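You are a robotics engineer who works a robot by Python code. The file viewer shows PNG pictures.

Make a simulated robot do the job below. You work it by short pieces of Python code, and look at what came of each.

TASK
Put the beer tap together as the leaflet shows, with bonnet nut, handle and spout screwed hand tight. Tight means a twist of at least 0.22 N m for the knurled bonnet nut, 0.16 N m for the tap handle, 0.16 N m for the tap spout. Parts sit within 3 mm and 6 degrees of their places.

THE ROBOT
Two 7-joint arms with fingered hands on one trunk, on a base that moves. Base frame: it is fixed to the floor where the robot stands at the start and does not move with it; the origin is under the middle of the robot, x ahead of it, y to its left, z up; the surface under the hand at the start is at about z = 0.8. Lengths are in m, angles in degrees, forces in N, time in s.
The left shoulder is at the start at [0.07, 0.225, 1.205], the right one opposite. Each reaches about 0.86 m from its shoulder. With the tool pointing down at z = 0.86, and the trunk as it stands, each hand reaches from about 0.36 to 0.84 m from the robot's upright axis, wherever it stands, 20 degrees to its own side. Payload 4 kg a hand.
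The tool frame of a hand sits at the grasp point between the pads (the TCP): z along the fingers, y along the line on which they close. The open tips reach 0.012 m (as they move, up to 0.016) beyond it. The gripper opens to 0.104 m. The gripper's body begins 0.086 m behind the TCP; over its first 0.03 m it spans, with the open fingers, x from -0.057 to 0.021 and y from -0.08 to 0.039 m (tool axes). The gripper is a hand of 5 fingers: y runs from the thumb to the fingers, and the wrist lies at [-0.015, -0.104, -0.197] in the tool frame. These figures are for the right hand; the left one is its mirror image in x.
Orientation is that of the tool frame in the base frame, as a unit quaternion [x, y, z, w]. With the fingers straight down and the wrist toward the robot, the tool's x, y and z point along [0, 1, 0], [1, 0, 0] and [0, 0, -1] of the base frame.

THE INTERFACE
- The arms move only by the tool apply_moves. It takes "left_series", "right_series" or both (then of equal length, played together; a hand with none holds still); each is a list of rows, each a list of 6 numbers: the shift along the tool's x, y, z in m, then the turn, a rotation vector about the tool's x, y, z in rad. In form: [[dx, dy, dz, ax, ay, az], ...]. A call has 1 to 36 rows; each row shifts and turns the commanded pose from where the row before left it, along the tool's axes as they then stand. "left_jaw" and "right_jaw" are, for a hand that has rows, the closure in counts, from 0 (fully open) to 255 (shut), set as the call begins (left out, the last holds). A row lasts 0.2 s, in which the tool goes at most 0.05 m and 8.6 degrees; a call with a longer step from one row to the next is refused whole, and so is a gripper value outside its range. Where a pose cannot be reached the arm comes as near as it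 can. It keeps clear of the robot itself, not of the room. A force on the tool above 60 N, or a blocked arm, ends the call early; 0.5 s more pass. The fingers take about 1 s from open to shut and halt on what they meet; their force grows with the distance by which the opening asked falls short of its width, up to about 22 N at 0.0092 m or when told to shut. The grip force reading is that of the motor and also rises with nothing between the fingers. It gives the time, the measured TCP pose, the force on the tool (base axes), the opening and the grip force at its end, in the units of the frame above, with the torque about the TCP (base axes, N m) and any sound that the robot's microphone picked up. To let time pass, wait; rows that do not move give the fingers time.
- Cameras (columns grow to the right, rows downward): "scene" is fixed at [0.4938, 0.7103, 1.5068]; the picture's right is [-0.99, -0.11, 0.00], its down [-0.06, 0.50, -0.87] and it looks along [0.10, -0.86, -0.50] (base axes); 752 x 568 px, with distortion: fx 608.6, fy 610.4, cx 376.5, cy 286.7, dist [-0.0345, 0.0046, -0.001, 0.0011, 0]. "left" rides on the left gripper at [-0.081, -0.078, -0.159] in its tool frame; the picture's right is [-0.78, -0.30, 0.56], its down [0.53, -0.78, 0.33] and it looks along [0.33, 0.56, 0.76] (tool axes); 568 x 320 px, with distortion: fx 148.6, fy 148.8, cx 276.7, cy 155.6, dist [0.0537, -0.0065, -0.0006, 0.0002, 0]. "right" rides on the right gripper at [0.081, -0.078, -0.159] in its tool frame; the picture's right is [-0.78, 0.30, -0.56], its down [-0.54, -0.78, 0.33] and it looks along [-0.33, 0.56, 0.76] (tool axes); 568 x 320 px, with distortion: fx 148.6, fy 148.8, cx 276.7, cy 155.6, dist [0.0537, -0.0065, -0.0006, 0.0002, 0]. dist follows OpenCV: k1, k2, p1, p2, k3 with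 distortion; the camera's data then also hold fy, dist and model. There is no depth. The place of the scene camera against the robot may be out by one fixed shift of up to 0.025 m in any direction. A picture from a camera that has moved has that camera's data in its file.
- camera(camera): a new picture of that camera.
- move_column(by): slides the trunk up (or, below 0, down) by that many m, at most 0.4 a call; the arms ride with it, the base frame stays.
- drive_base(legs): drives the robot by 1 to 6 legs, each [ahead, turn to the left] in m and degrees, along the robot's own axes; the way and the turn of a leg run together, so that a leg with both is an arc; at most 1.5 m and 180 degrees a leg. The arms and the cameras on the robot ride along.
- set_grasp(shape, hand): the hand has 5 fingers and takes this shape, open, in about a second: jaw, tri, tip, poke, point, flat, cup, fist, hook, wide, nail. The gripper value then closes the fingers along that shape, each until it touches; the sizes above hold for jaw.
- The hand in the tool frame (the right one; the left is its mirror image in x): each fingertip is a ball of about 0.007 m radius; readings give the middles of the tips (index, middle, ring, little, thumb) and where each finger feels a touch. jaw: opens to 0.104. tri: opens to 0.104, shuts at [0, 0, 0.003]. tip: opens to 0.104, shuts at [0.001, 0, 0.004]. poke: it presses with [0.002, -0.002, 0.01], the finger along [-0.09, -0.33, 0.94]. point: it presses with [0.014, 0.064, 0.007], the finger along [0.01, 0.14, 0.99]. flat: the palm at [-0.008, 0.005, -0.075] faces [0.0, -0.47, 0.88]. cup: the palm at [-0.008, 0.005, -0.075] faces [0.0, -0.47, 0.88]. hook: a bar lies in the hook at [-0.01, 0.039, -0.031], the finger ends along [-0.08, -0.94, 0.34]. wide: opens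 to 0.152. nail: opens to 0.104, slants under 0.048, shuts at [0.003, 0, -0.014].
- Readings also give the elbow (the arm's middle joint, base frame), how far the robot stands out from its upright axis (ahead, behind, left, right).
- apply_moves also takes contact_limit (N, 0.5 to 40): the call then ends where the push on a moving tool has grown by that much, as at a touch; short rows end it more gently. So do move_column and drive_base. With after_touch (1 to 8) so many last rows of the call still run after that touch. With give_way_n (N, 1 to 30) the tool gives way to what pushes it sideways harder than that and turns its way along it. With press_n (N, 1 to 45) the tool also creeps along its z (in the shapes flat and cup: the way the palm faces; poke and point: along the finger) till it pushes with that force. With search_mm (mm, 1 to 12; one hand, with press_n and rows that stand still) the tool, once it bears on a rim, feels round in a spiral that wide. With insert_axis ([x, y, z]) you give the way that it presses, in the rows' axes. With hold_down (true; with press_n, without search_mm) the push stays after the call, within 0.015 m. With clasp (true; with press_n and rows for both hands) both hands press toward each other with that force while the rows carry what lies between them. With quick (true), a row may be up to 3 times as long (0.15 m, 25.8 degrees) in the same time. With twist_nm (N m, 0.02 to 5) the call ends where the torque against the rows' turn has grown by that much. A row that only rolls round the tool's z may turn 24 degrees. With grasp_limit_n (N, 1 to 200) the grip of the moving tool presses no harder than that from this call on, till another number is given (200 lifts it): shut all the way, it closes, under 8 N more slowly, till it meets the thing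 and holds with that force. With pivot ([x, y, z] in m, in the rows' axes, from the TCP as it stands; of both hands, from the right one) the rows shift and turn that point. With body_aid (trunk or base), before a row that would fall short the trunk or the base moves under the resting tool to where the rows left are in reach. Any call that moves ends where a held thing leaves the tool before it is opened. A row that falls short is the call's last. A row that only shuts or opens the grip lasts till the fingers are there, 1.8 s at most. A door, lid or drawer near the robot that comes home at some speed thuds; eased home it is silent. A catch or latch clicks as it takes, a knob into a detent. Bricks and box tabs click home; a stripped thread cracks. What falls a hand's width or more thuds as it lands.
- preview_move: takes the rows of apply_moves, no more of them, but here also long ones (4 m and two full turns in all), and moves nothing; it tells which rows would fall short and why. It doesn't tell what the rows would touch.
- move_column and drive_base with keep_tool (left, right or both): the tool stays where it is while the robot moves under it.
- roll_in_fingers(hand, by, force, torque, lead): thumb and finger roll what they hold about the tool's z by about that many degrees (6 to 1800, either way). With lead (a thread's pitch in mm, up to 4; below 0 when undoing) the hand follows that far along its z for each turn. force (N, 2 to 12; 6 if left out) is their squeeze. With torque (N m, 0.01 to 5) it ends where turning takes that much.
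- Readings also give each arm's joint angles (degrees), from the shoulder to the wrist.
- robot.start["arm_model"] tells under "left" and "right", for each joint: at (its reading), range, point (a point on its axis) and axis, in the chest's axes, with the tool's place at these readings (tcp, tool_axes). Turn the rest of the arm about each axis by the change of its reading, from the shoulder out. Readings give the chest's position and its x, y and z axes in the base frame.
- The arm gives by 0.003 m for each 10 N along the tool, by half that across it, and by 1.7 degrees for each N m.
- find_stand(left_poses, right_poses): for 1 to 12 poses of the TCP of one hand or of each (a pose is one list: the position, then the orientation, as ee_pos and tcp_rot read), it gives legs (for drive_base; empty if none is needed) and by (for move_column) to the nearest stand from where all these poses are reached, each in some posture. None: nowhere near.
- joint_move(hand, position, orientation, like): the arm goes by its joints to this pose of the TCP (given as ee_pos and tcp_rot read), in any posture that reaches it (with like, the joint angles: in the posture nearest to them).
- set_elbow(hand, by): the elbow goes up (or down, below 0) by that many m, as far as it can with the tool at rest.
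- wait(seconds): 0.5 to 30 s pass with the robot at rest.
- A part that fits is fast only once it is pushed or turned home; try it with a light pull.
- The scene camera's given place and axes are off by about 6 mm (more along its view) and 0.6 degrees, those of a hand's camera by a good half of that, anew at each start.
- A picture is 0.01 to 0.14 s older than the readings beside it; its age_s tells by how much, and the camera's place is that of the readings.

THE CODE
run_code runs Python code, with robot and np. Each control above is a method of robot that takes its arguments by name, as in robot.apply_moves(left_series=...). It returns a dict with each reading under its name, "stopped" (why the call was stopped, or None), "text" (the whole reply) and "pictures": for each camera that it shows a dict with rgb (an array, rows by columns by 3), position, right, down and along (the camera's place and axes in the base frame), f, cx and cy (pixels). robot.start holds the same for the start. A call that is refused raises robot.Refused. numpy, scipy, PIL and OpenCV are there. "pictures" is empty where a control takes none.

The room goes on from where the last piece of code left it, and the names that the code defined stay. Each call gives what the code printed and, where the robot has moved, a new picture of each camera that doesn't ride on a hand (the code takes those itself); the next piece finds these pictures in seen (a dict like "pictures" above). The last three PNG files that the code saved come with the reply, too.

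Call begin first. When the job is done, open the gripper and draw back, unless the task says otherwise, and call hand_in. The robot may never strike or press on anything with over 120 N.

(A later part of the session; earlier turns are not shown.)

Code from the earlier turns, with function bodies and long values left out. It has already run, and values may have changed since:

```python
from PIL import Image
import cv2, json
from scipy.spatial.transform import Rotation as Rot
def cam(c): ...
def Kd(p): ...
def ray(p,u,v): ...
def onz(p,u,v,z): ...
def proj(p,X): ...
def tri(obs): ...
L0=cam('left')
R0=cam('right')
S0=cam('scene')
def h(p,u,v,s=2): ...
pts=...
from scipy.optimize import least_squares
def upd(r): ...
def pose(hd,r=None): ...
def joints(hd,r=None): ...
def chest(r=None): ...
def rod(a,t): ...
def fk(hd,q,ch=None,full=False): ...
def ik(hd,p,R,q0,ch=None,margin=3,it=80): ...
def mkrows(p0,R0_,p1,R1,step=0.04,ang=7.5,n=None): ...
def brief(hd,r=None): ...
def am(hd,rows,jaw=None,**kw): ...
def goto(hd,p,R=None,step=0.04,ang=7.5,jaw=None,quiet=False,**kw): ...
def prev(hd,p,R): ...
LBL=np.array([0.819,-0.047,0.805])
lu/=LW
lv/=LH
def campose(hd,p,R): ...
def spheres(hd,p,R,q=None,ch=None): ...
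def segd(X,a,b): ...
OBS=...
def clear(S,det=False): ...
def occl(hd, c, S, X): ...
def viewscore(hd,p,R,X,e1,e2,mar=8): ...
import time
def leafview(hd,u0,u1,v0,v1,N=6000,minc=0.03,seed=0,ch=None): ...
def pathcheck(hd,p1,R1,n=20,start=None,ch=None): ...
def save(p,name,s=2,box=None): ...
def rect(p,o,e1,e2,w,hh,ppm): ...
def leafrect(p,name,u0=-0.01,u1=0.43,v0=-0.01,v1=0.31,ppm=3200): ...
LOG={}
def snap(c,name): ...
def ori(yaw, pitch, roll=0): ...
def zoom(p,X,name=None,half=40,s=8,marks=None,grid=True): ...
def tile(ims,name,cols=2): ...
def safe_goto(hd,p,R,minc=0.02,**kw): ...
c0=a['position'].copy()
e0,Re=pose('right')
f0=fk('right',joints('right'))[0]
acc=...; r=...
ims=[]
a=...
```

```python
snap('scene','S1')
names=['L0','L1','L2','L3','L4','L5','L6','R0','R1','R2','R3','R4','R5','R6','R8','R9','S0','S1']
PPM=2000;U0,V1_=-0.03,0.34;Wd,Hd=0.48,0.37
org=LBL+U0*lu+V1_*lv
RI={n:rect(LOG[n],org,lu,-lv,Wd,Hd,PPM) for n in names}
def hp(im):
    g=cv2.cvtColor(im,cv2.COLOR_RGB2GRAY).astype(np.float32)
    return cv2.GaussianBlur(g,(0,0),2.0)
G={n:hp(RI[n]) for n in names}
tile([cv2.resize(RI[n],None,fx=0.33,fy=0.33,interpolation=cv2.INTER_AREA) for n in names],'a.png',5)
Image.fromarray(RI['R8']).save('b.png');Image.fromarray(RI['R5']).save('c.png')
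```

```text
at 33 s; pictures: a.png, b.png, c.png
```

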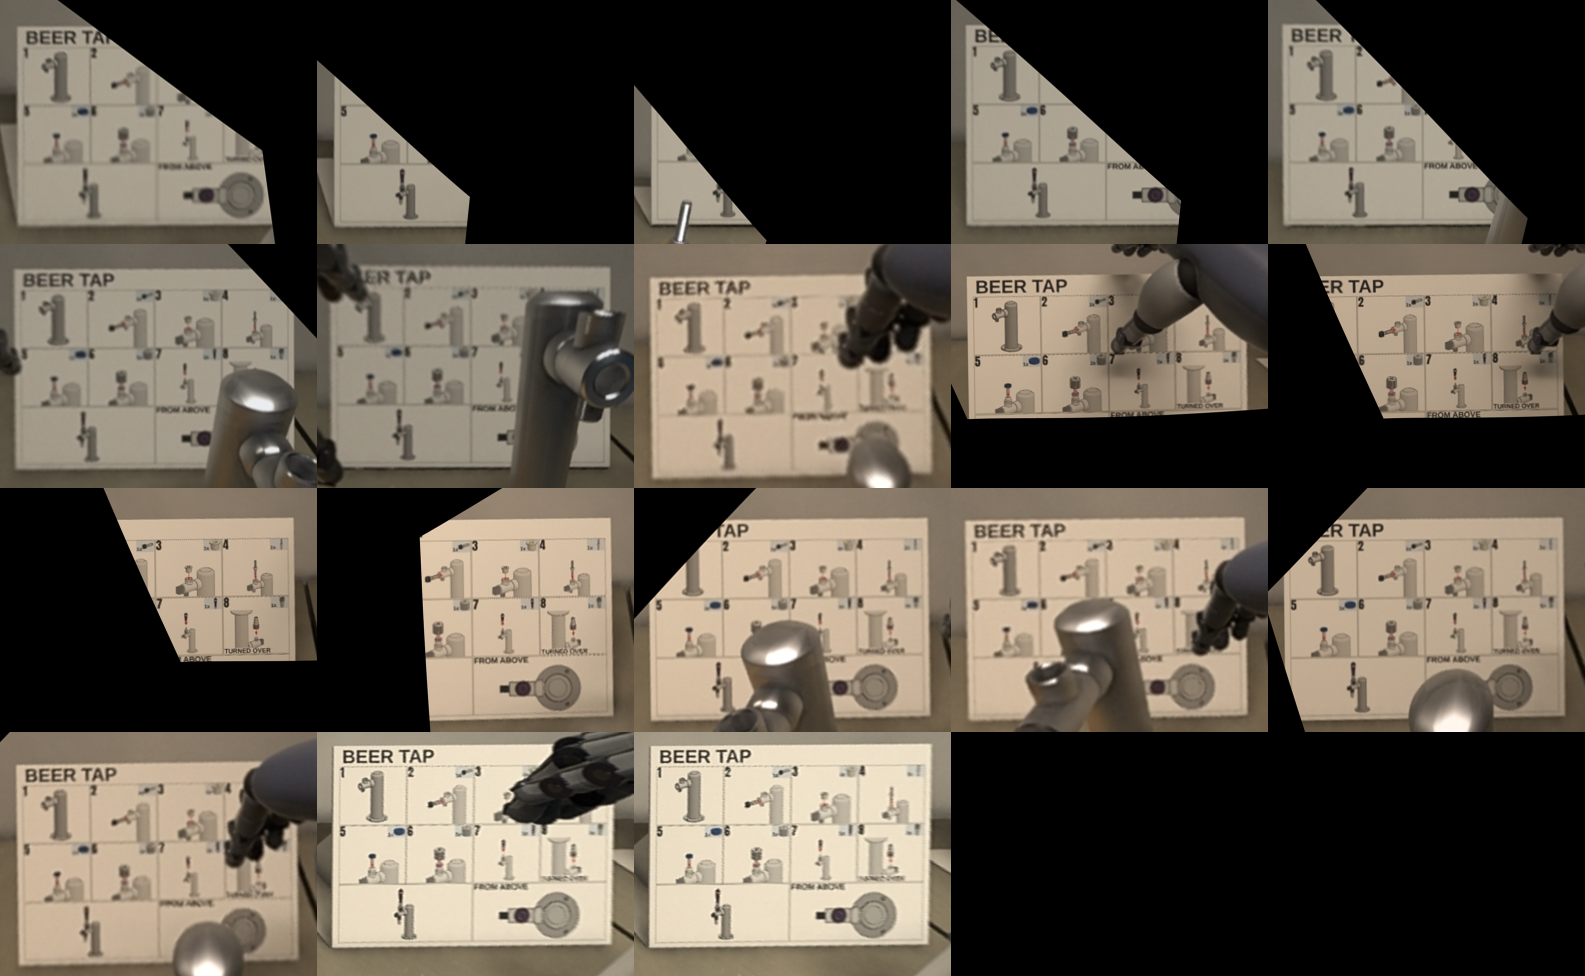

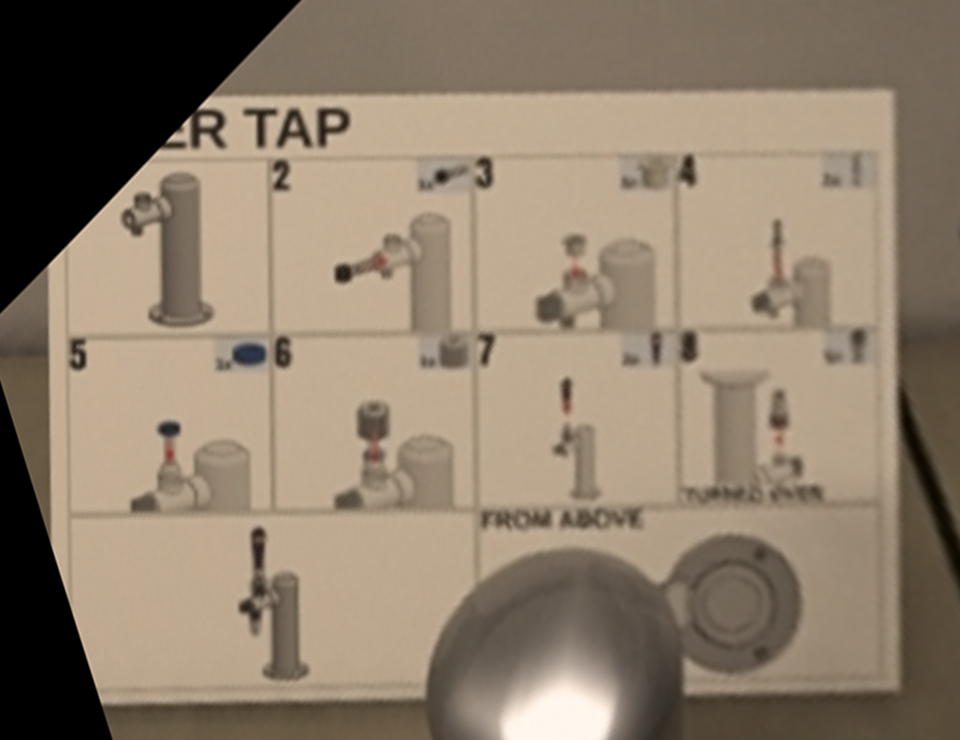

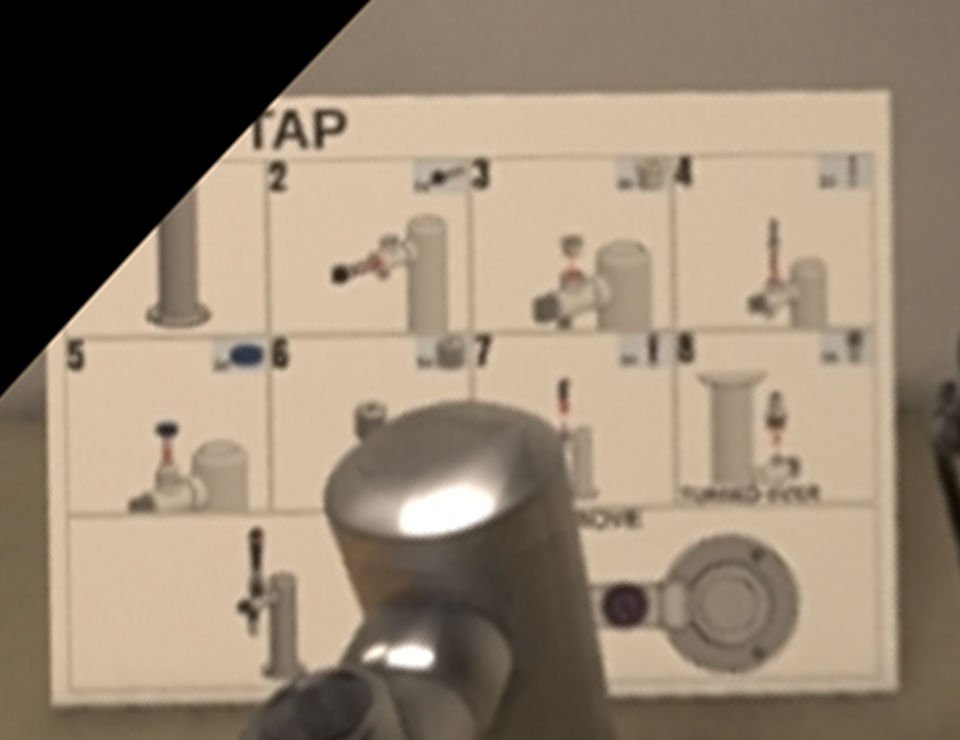

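```python
ref=G['S1']
mask=np.zeros(ref.shape,np.uint8);mask[70:620,70:880]=1
fp=cv2.goodFeaturesToTrack(cv2.GaussianBlur(ref,(0,0),3),60,0.03,40,mask=mask,blockSize=15)[:,0].astype(int)
def match(img,tpl,cx,cy,sr,valid):
    hh=tpl.shape[0]//2;x0=max(cx-hh-sr,0);y0=max(cy-hh-sr,0)
    sub=img[y0:cy+hh+sr+1,x0:cx+hh+sr+1]
    if sub.shape[0]<tpl.shape[0]+3 or sub.shape[1]<tpl.shape[1]+3: return None
    M=cv2.matchTemplate(sub,tpl,cv2.TM_CCOEFF_NORMED);_,mx,_,(i,j)=cv2.minMaxLoc(M)
    if i in(0,M.shape[1]-1) or j in(0,M.shape[0]-1): return None
    dx=0.5*(M[j,i-1]-M[j,i+1])/(M[j,i-1]-2*M[j,i]+M[j,i+1]);dy=0.5*(M[j-1,i]-M[j+1,i])/(M[j-1,i]-2*M[j,i]+M[j+1,i])
    if not valid[y0+j:y0+j+2*hh+1,x0+i:x0+i+2*hh+1].all(): return None
    return x0+i+hh+dx,y0+j+hh+dy,mx
OB=[]
for n in names:
    valid=RI[n].sum(2)>20;cnt=0
    for k,(x,y) in enumerate(fp):
        m=match(G[n],ref[y-26:y+27,x-26:x+27],x,y,65,valid)
        if m and m[2]>0.9:
            u=proj(LOG[n],org+m[0]/PPM*lu-m[1]/PPM*lv)[0];OB.append((n,'f%d'%k,u[0],u[1]));cnt+=1
    print(n,cnt,end='; ')
def corr(p,he,vw=None):
    C=np.stack([p['right'],p['down'],p['along']],1); C=Rot.from_matrix(C).as_matrix()
    pos=p['position']+C@he[:3]*1e-3; C=C@Rot.from_rotvec(np.radians(he[3:])).as_matrix()
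    if vw is not None: pos=pos+vw[:3]*1e-3; C=Rot.from_rotvec(np.radians(vw[3:])).as_matrix()@C
    b=dict(p);b.update(position=pos,right=C[:,0],down=C[:,1],along=C[:,2]);return b
from scipy.sparse import lil_matrix
def BA(OB,sig=0.25):
    ids=sorted({o[1] for o in OB}); ids=[i for i in ids if len({o[0] for o in OB if o[1]==i and o[0][0]!='S'})>=2]
    OB=[o for o in OB if o[1] in ids]; vs=sorted({o[0] for o in OB}); hv=[v for v in vs if v[0]!='S']
    X0=np.array([tri([(LOG[o[0]],o[2],o[3]) for o in OB if o[1]==i])[0] for i in ids])
    ci={'left':0,'right':1,'scene':2};nv=len(hv);npt=len(ids)
    grp={v:(np.array([ids.index(o[1]) for o in OB if o[0]==v]),np.array([o[2:4] for o in OB if o[0]==v]),np.array([o[4] if len(o)>4 else sig for o in OB if o[0]==v])) for v in vs}
    def un(x): return x[:18].reshape(3,6),x[18:18+6*nv].reshape(nv,6),x[18+6*nv:].reshape(-1,3)*1e-3+X0
    def res(x):
        he,vw,X=un(x);r=[]
        for v in vs:
            c=corr(LOG[v],he[ci[LOG[v]['cam']]],vw[hv.index(v)] if v in hv else None)
            e=(proj(c,X[grp[v][0]])-grp[v][1])/grp[v][2][:,None]; n_=np.linalg.norm(e,axis=1,keepdims=True)+1e-9
            r.append((e*np.sqrt(4*np.log1p(n_**2/4))/n_).ravel())
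        r.append((he/np.array([[3,3,3,.4,.4,.4]]*2+[[20,20,20,.7,.7,.7]])).ravel());r.append((vw/np.array([.6,.6,.6,.08,.08,.08])).ravel())
        return np.concatenate(r)
    x0=np.zeros(18+6*nv+3*npt);m=len(res(x0));Sp=lil_matrix((m,len(x0)),dtype=int);row=0
    for v in vs:
        for k in grp[v][0]:
            c=ci[LOG[v]['cam']];Sp[row:row+2,6*c:6*c+6]=1
            if v in hv: j=18+6*hv.index(v);Sp[row:row+2,j:j+6]=1
            j=18+6*nv+3*k;Sp[row:row+2,j:j+3]=1;row+=2
    for j in range(18+6*nv): Sp[row+j,j]=1
    from scipy.optimize._numdiff import approx_derivative,group_columns
    Sp=Sp.tocsr();gr=group_columns(Sp)
    jac=lambda x:approx_derivative(res,x,abs_step=1e-4,method='2-point',sparsity=(Sp,gr)).toarray()
    s=least_squares(res,x0,jac=jac,x_scale='jac',max_nfev=60)
    he,vw,X=un(s.x);cov=np.linalg.pinv(s.jac.T@s.jac)
    print('he\n',he,'\nsd\n',np.sqrt(np.diag(cov))[:18].reshape(3,6))
    CC={v:corr(LOG[v],he[ci[LOG[v]['cam']]],vw[hv.index(v)] if v in hv else None) for v in vs}
    print({v:round(float(np.median(np.linalg.norm(proj(CC[v],X[grp[v][0]])-grp[v][1],axis=1))),2) for v in vs}); print('view sd',vw.std(0))
    return dict(zip(ci,he)),CC,dict(zip(ids,X))
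t0=time.time();HE,CC,PT=BA(OB);print(time.time()-t0)
```

```text
L0 38; L1 8; L2 0; L3 20; L4 26; L5 53; L6 33; R0 45; R1 35; R2 28; R3 22; R4 37; R5 38; R6 37; R8 49; R9 49; S0 50; S1 60; he
 [[ 3.33   -0.5477 -1.8458 -0.269  -0.0673 -0.1768]
 [ 0.5016 -4.0355 -2.1269  0.1676  0.1939  0.4458]
 [-0.2409  8.2976 23.7352 -0.2124  0.3565 -0.5337]] 
sd
 [[1.3432 1.1739 0.9462 0.1323 0.0953 0.083 ]
 [0.9023 0.8861 1.0063 0.0774 0.0791 0.0851]
 [2.2087 2.086  2.0204 0.0906 0.1032 0.1196]]
{'L0': 0.05, 'L1': 0.06, 'L3': 0.04, 'L4': 0.04, 'L5': 0.07, 'L6': 0.07, 'R0': 0.07, 'R1': 0.05, 'R2': 0.05, 'R3': 0.05, 'R4': 0.06, 'R5': 0.06, 'R6': 0.06, 'R8': 0.04, 'R9': 0.06, 'S0': 0.04, 'S1': 0.04}
view sd [0.3038 0.3285 0.2281 0.0332 0.0291 0.0484]
3.343158006668091
at 33 s; pictures: none, as the robot has not moved
```

```python
HE,CC,PT=BA(OB,0.08)
def C(n):
    return CC[n] if n in CC else corr(LOG[n],HE[LOG[n]['cam']])
tile([zoom(C(n),np.array([0.575,-0.27,1.0]),half=hf,s=int(720/2/hf)) for n,hf in [('L5',60),('L6',45),('R6',30),('S1',30)]],'a.png')
tile([zoom(C(n),np.array([0.575,-0.27,1.01]),half=hf,s=int(720/2/hf)) for n,hf in [('R8',60),('R9',30)]],'b.png')
```

```text
he
 [[ 3.4502 -0.6509 -1.1077 -0.184  -0.0267 -0.1885]
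 [ 0.5869 -4.1663 -1.7189  0.1706  0.263   0.4747]
 [-1.8702  8.2717 24.2447 -0.2005  0.411  -0.5014]] 
sd
 [[1.136  0.8965 0.821  0.0942 0.069  0.0681]
 [0.7478 0.7812 0.9152 0.0653 0.0673 0.072 ]
 [1.4202 1.3477 1.6809 0.0605 0.0645 0.0844]]
{'L0': 0.05, 'L1': 0.03, 'L3': 0.04, 'L4': 0.04, 'L5': 0.05, 'L6': 0.07, 'R0': 0.07, 'R1': 0.05, 'R2': 0.04, 'R3': 0.04, 'R4': 0.04, 'R5': 0.05, 'R6': 0.05, 'R8': 0.03, 'R9': 0.06, 'S0': 0.04, 'S1': 0.04}
view sd [0.4246 0.4829 0.2873 0.0374 0.031  0.0566]
at 33 s; pictures: a.png, b.png
```

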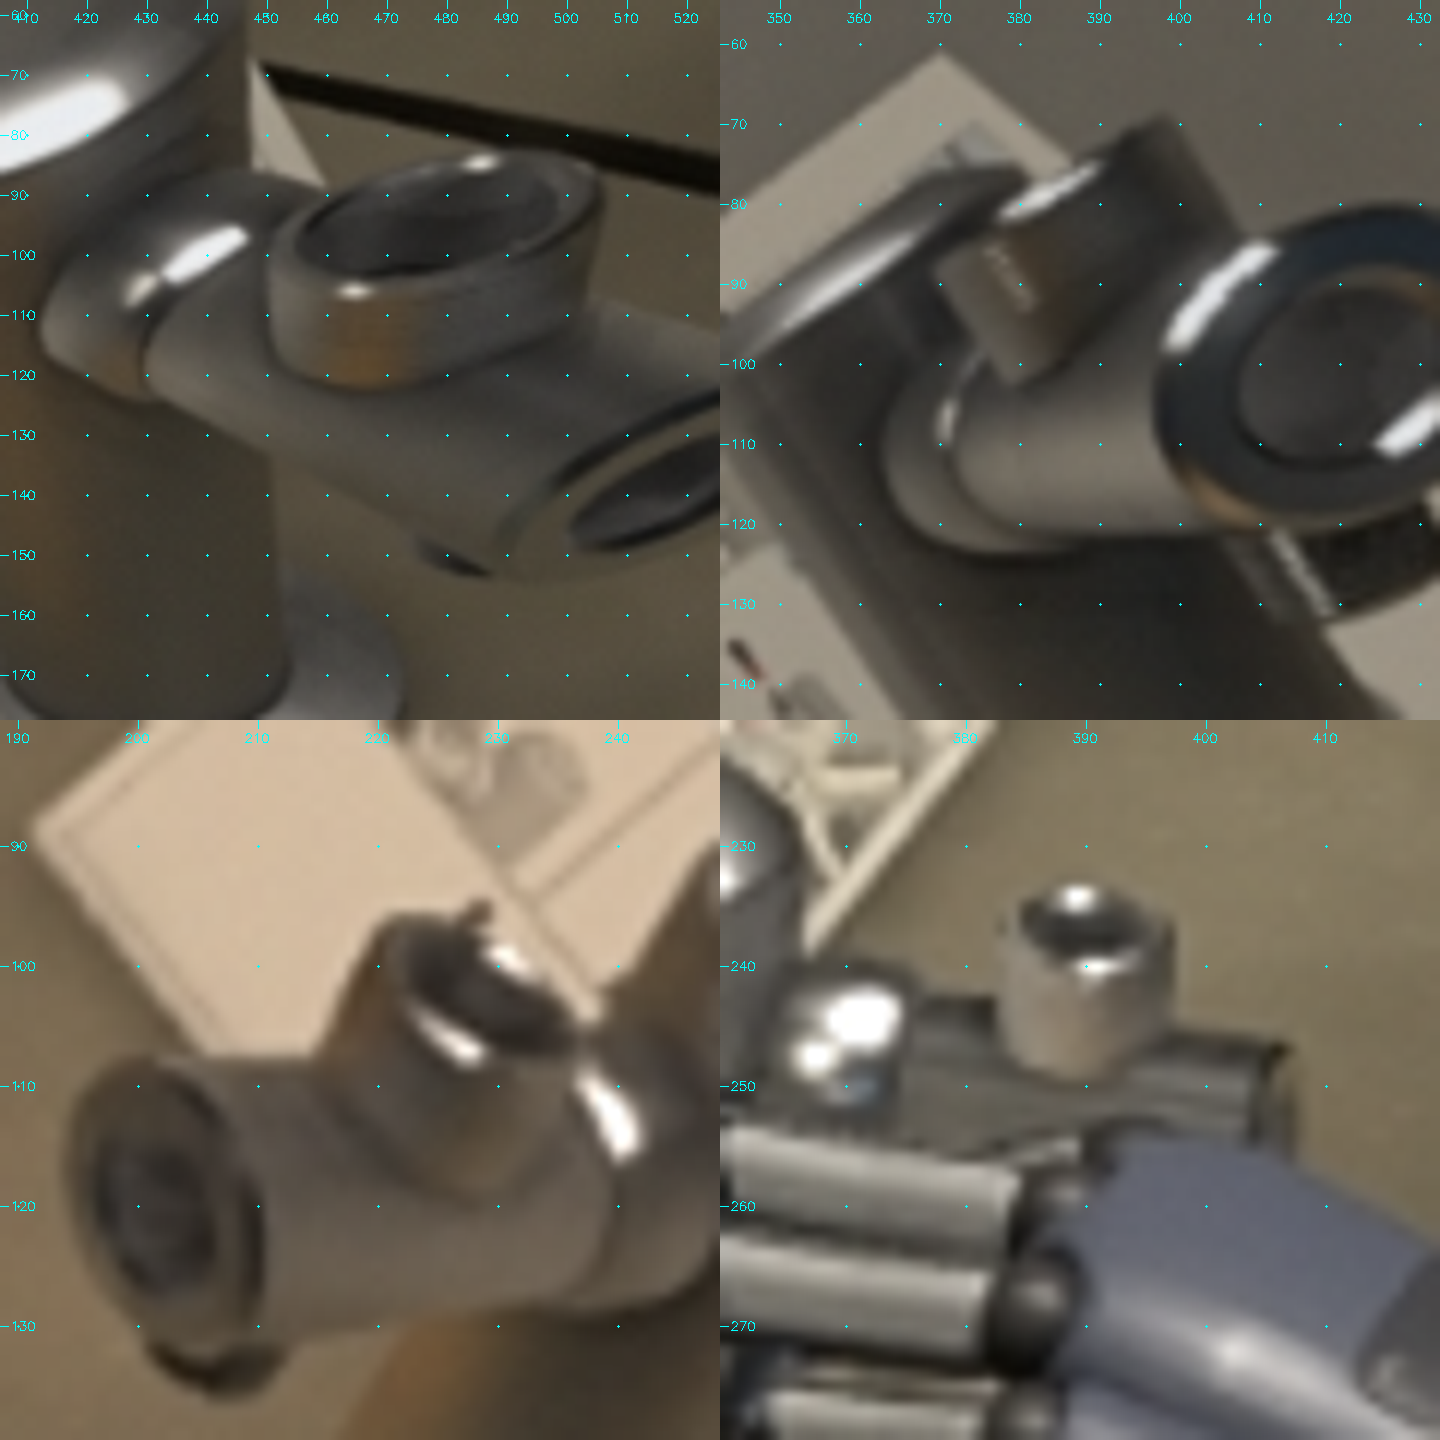

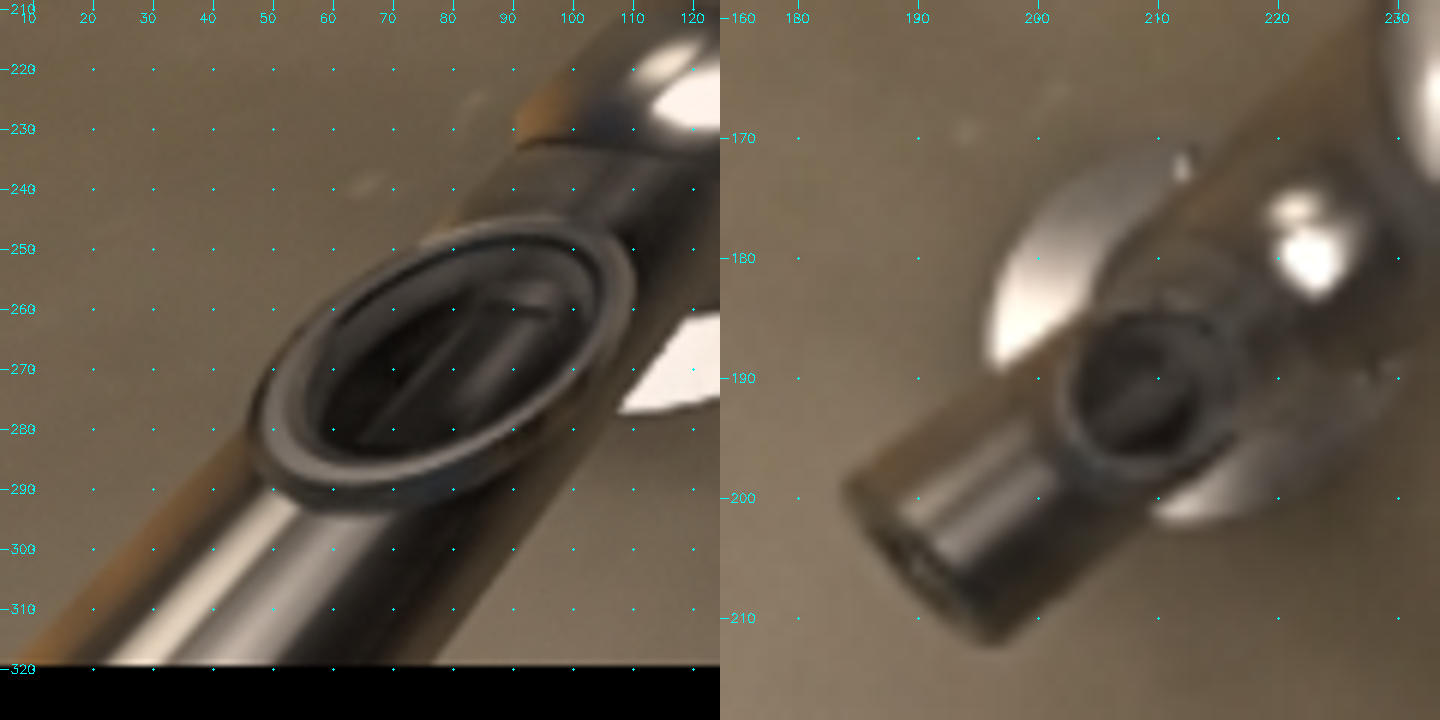

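```python
def T(**k): 
    X,e=tri([(C(n),*uv) for n,uv in k.items()]);print(X,'res mm',(e*1000).round(1));return X
NECK=T(R5=(153,105.3),L5=(477,94.5),R8=(78.5,266.5),R9=(208.5,190.5),R6=(228.5,101.7),S1=(390,236.8))
BORE=T(R5=(119.3,137.5),R6=(201.8,120),L6=(420.5,101),L5=(517,138.5))
ya=np.radians(-12.4);ax=np.array([np.cos(ya),np.sin(ya),0]);ay=np.array([-np.sin(ya),np.cos(ya),0]);az=np.array([0,0,1.])
def pv(c,X,e1,e2,half=0.02,px=480,rings=(),label='',gain=None,gs=0.005):
    # rectified view round X; e1 to the right, e2 up
    ppm=px/2/half;a=rect(c,X-half*e1+half*e2,e1,-e2,2*half+1e-9,2*half+1e-9,ppm).astype(np.float32)
    if gain is None:
        lo,hi=np.percentile(a,1),np.percentile(a,97);a=(a-lo)/(hi-lo+1e-6)*235+10
    a=np.ascontiguousarray(np.clip(a,0,255).astype(np.uint8));m=px//2;k=int(half/gs+1e-6)
    for i in range(-k,k+1):
        for j in range(-k,k+1): cv2.circle(a,(int(m+i*gs*ppm),int(m+j*gs*ppm)),3 if i==j==0 else 1,(0,255,255),-1)
    for r in rings:
        for t in np.arange(0,360,10): cv2.circle(a,(int(round(m+r*ppm*np.cos(np.radians(t)))),int(round(m+r*ppm*np.sin(np.radians(t))))),1,(255,0,0),-1)
    cv2.putText(a,label,(4,16),0,0.55,(255,255,0),1);return a
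tile([pv(C(n),NECK,-ay,ax,rings=(0.0085,0.011),label=n) for n in ['R5','R8','R9','L5','R6','S1']],'a.png',3)
tile([pv(C(n),BORE,-ay,az,rings=(0.008,0.014),label=n) for n in ['R5','R6','L5','L6']],'b.png',2)
```

```text
[ 0.5744 -0.2765  1.0213] res mm [0.4 0.5 0.5 0.6 0.4 1.3]
[ 0.5465 -0.2709  0.9896] res mm [0.3 0.5 0.4 0.4]
at 33 s; pictures: a.png, b.png
```

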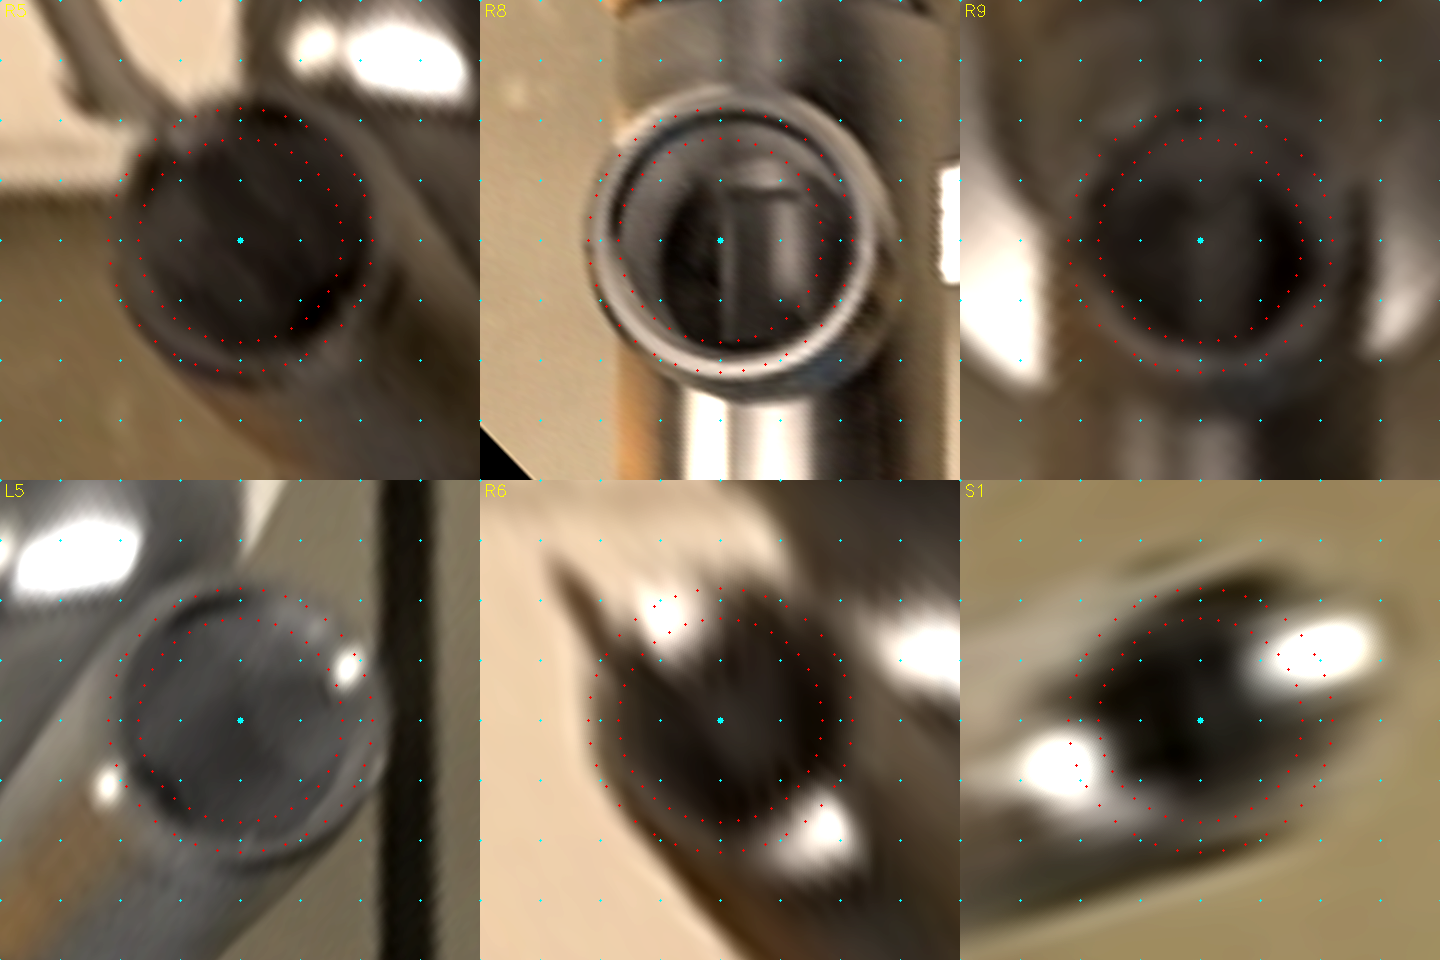

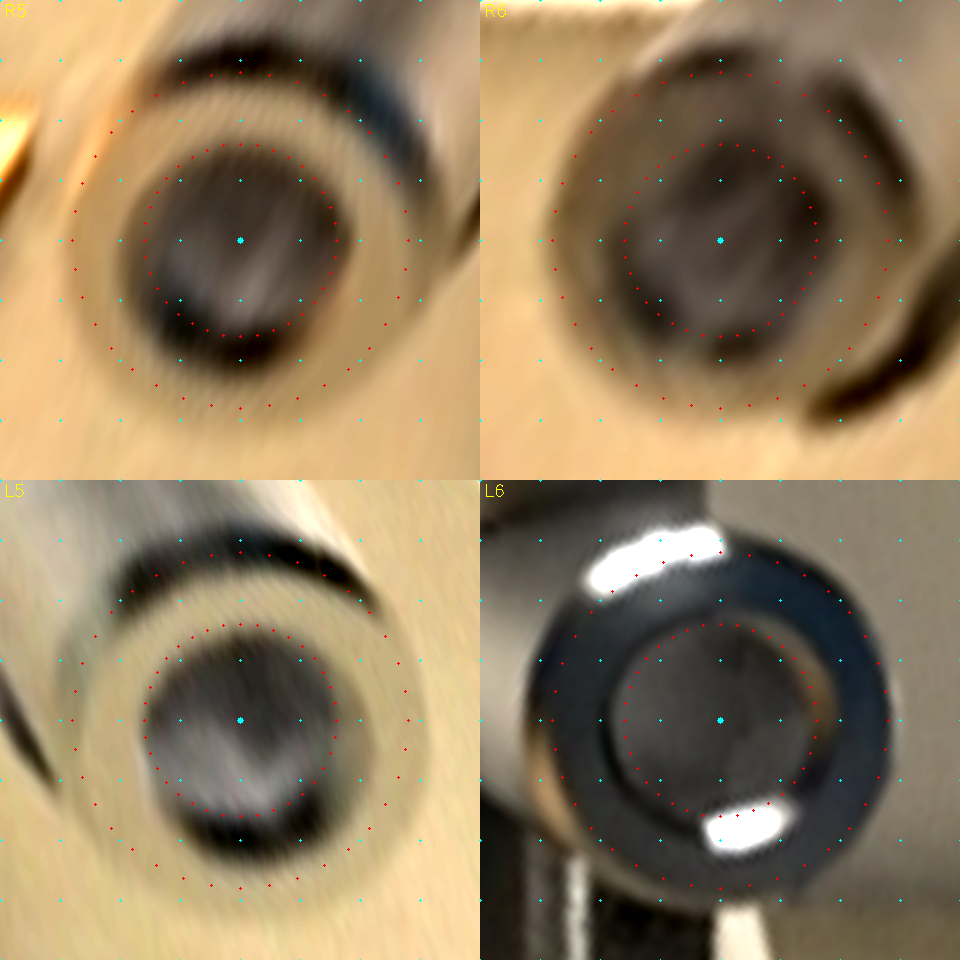

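```python
NECK=np.array([0.5746,-0.2770,1.0215]);BORE=np.array([0.5458,-0.2707,0.9895])
P0={'white':tri([(C('L0'),465.25,175.25),(C('R0'),155.25,187.75),(C('S0'),393.25,405.25)])[0]}
for k,v in pts.items():
    nm={id(L0):'L0',id(R0):'R0',id(S0):'S0'}
    X,e=tri([(C(nm[id(p)]),u,w) for p,u,w in v]);P0[k]=X;print(k,X,(e*1e3).round(1))
PI=np.array([0.575,0.128,0.828])
tile([zoom(C(n),PI,half=hf,s=int(720/2/hf)) for n,hf in [('L1',40),('L2',40),('L3',30),('S1',36)]],'a.png')
```

```text
board_c1 [0.7372 0.1482 0.8089] [2.7 4.2 2.3]
board_c2 [0.5335 0.1889 0.8084] [0.5 0.7 0.2]
board_c3 [ 0.4715 -0.101   0.8102] [0.3 0.7 0.7]
board_c4 [ 0.6729 -0.1448  0.8074] [1.3 0.5 1.3]
leaf_tl [ 0.9641 -0.0779  1.062 ] [1.5 2.  0.7]
leaf_bl [ 0.8167 -0.0461  0.8034] [0.5 0.6 0.1]
leaf_br [ 0.7258 -0.453   0.8059] [1.6 1.6]
white [ 0.5451 -0.0599  0.8256] [0.6 0.5 1. ]
blue [0.6407 0.0623 0.815 ] [1.1 0.3 1.2]
nut [0.5564 0.0703 0.8414] [0.3 0.2 0.4]
spout [ 0.6363 -0.0908  0.8659] [0.9 0.4 0.8]
handle [0.6775 0.1079 0.918 ] [1.3 0.5 1.5]
towertop [ 0.6483 -0.2891  1.03  ] [0. 0.]
towerbase [ 0.6499 -0.2963  0.7982] [0. 0.]
at 33 s; pictures: a.png
```

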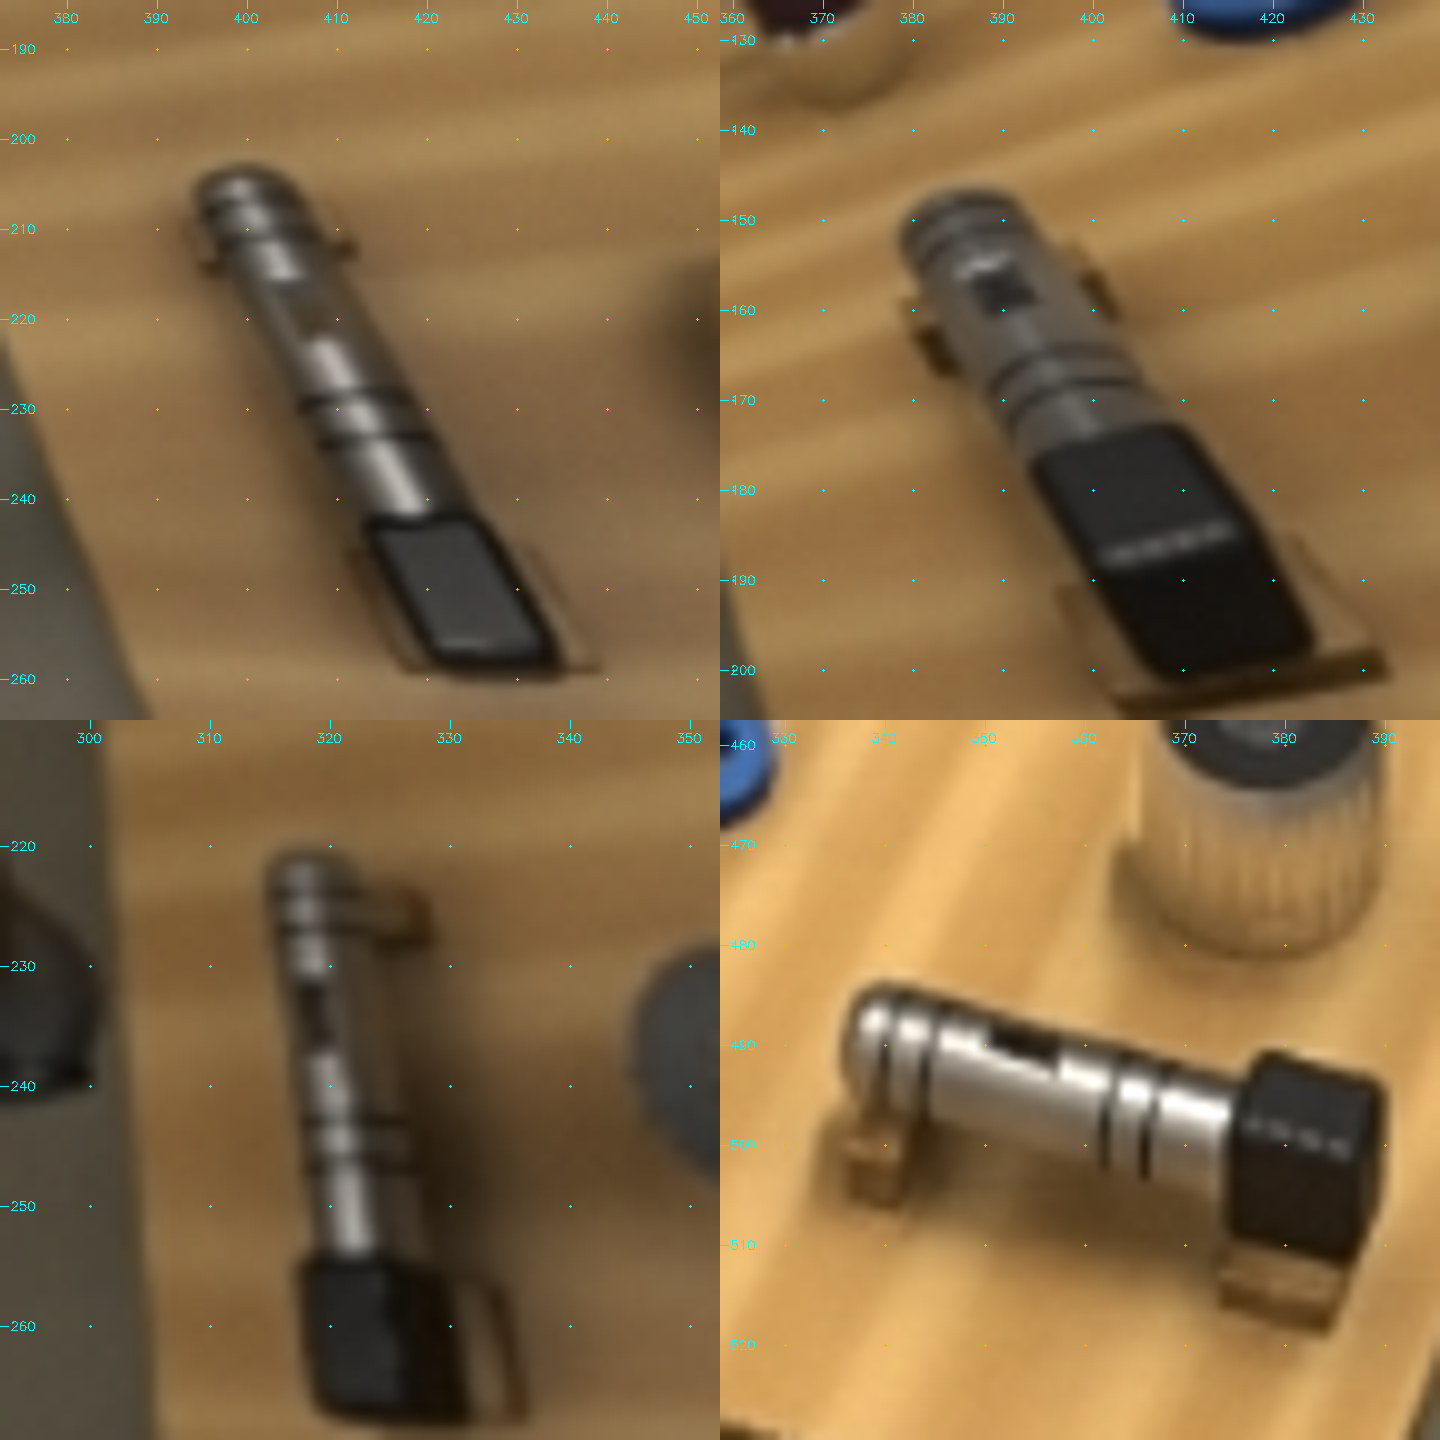

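```python
KT=T(L1=(422.6,249),L2=(405.2,180.7),L3=(321.7,260),S1=(382.2,495.6))
SL=T(L1=(406.4,219),L2=(390,157.8),L3=(318.6,234),S1=(353.7,489.7))
print(np.degrees(np.arctan2(*(SL-KT)[[1,0]])),np.linalg.norm((SL-KT)[:2]))
M=KT+ax*0.03
tile([pv(C(n),M,ax,ay,half=0.05,px=700,label=n) for n in ['L1','L3']]+[pv(C('L1'),M-az*0.012,ax,ay,half=0.05,px=700,label='L1 axis'),pv(C('S1'),M-az*0.012,ax,az,half=0.05,px=700,label='S1 side')],'a.png',2)
tile([zoom(C(n),P0[k]-az*dz,half=hf,s=int(480/2/hf)) for k,n,hf,dz in [('white','L4',24,.005),('white','R6',24,.005),('white','S1',20,.005),('blue','L1',20,0),('blue','L2',20,0),('blue','S1',20,0),('nut','L2',40,.01),('nut','L3',24,.01),('nut','S1',24,.01)]],'b.png',3)
```

```text
[0.5444 0.1378 0.8399] res mm [0.6 0.1 0.5 0.3]
[0.5833 0.1295 0.8369] res mm [0.9 0.4 0.4 0.5]
-11.926704038376966 0.03975930976657913
at 33 s; pictures: a.png, b.png
```

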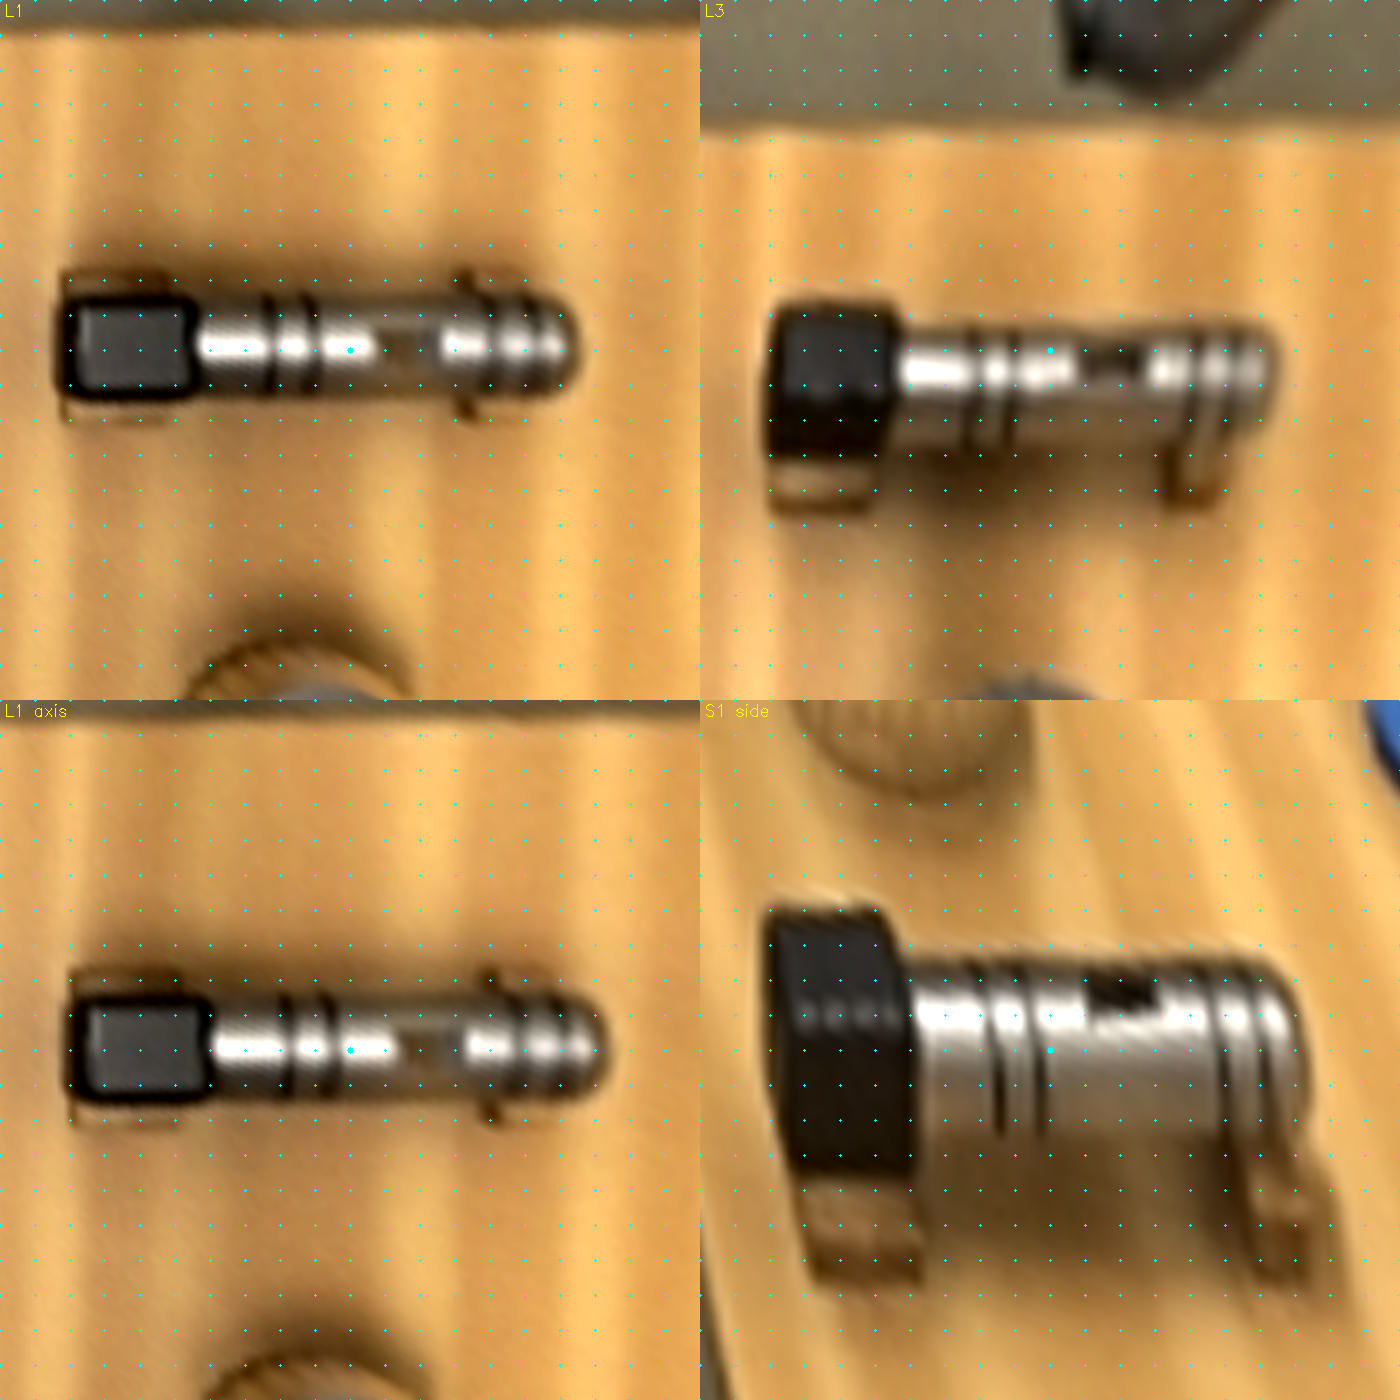

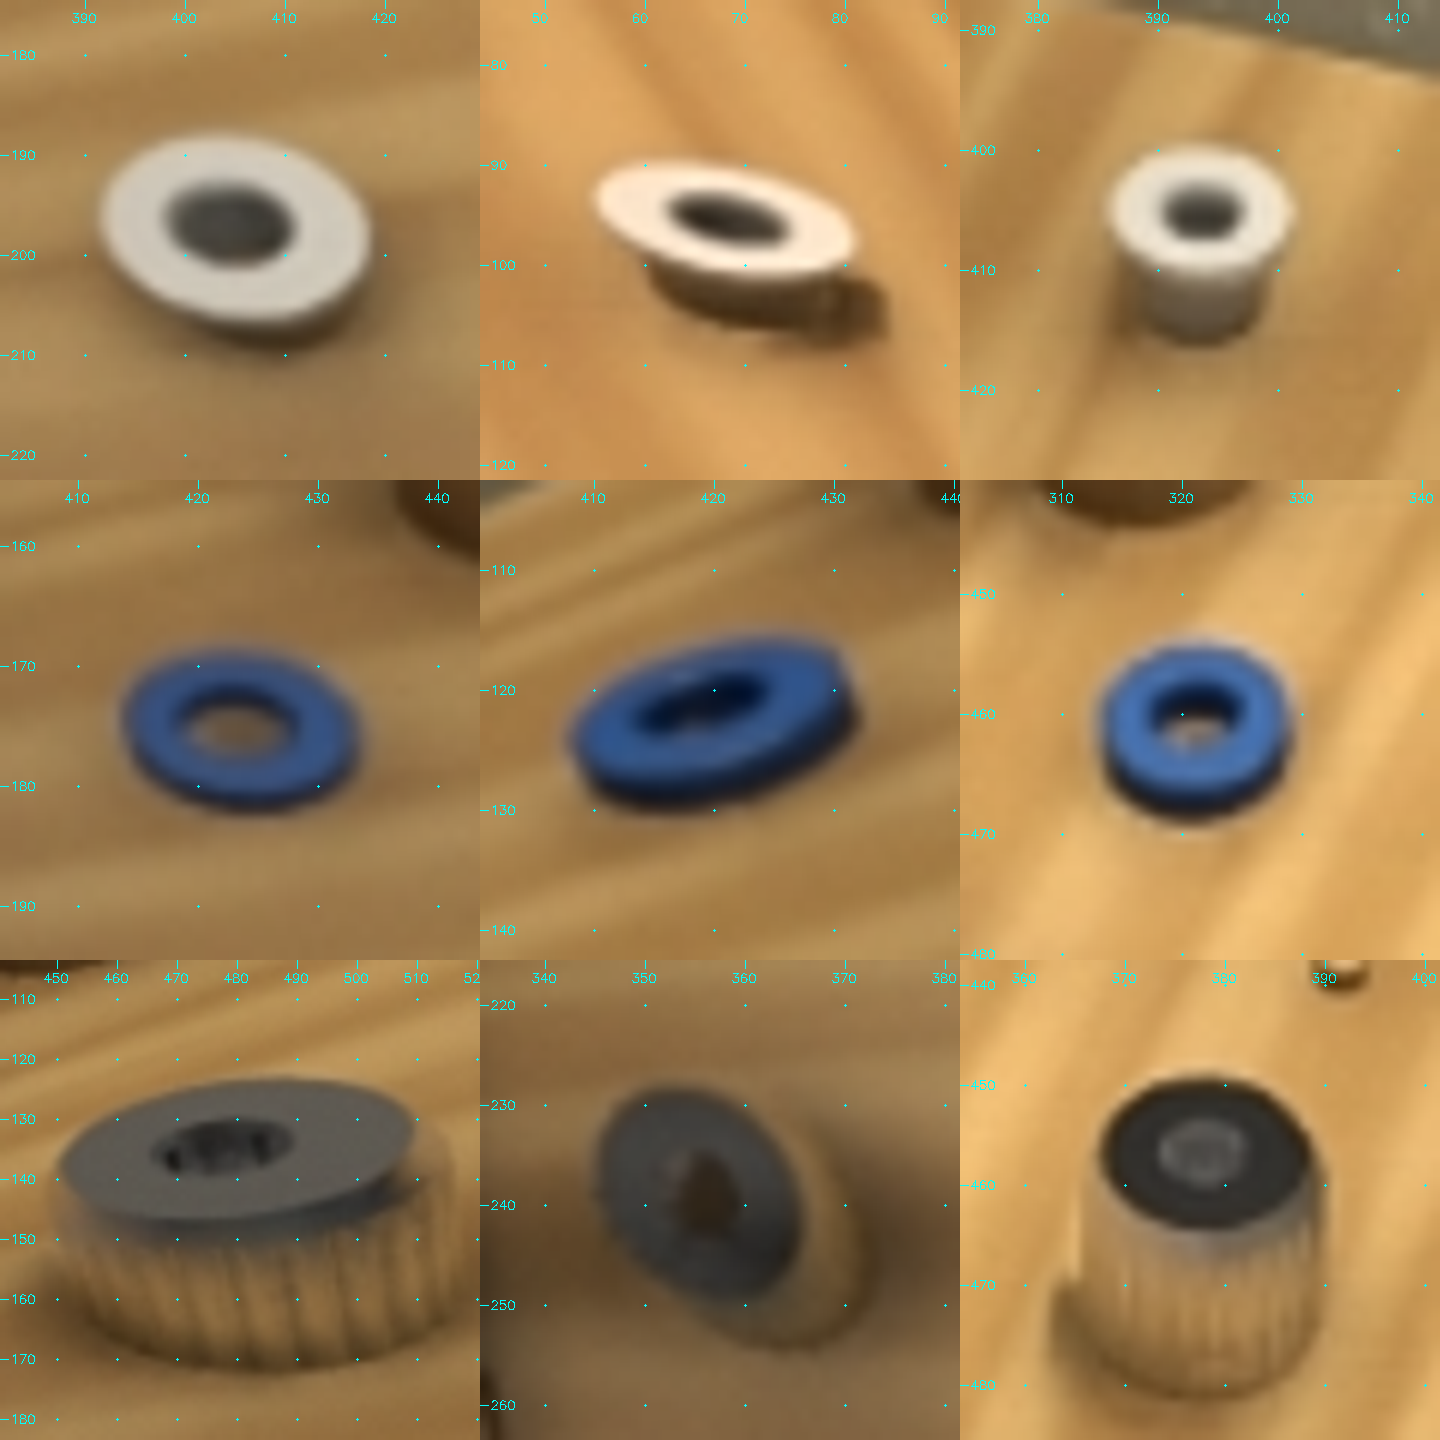

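```python
WH=T(L4=(404.7,197),R6=(68,95.6),S1=(393.5,405.2))
BL=T(L1=(423.2,174.8),L2=(419,121.4),S1=(321.2,460.4))
NU=T(L2=(478,134.6),L3=(355.3,238.5),S1=(377.8,456.8))
PEG=onz(C('S1'),391.5,438,0.815);print(PEG)
LV=onz(C('S1'),316.5,414,0.845);print(LV)
SP=P0['spout'];HA=P0['handle']
tile([zoom(C(n),X,half=hf,s=int(480/2/hf)) for X,n,hf in [(PEG,'L4',12),(PEG,'R6',12),(PEG,'S1',12),(LV,'L2',48),(LV,'R6',30),(LV,'S1',30),(SP-az*.02,'R5',30),(SP-az*.02,'L4',24),(SP-az*.02,'S1',24)]],'a.png',3)
tile([zoom(C(n),HA-az*.05,half=hf,s=int(480/2/hf)) for n,hf in [('L2',40),('L1',30),('S1',40),('R9',40),('L3',30)]],'b.png',3)
```

```text
[ 0.5454 -0.0597  0.8258] res mm [0.4 0.2 0.4]
[0.6416 0.0634 0.8171] res mm [0.3 0.6 0.5]
[0.5572 0.0706 0.8421] res mm [0.4 0.5 0.3]
[0.5431 0.0034 0.815 ]
[ 0.6606 -0.003   0.845 ]
at 33 s; pictures: a.png, b.png
```

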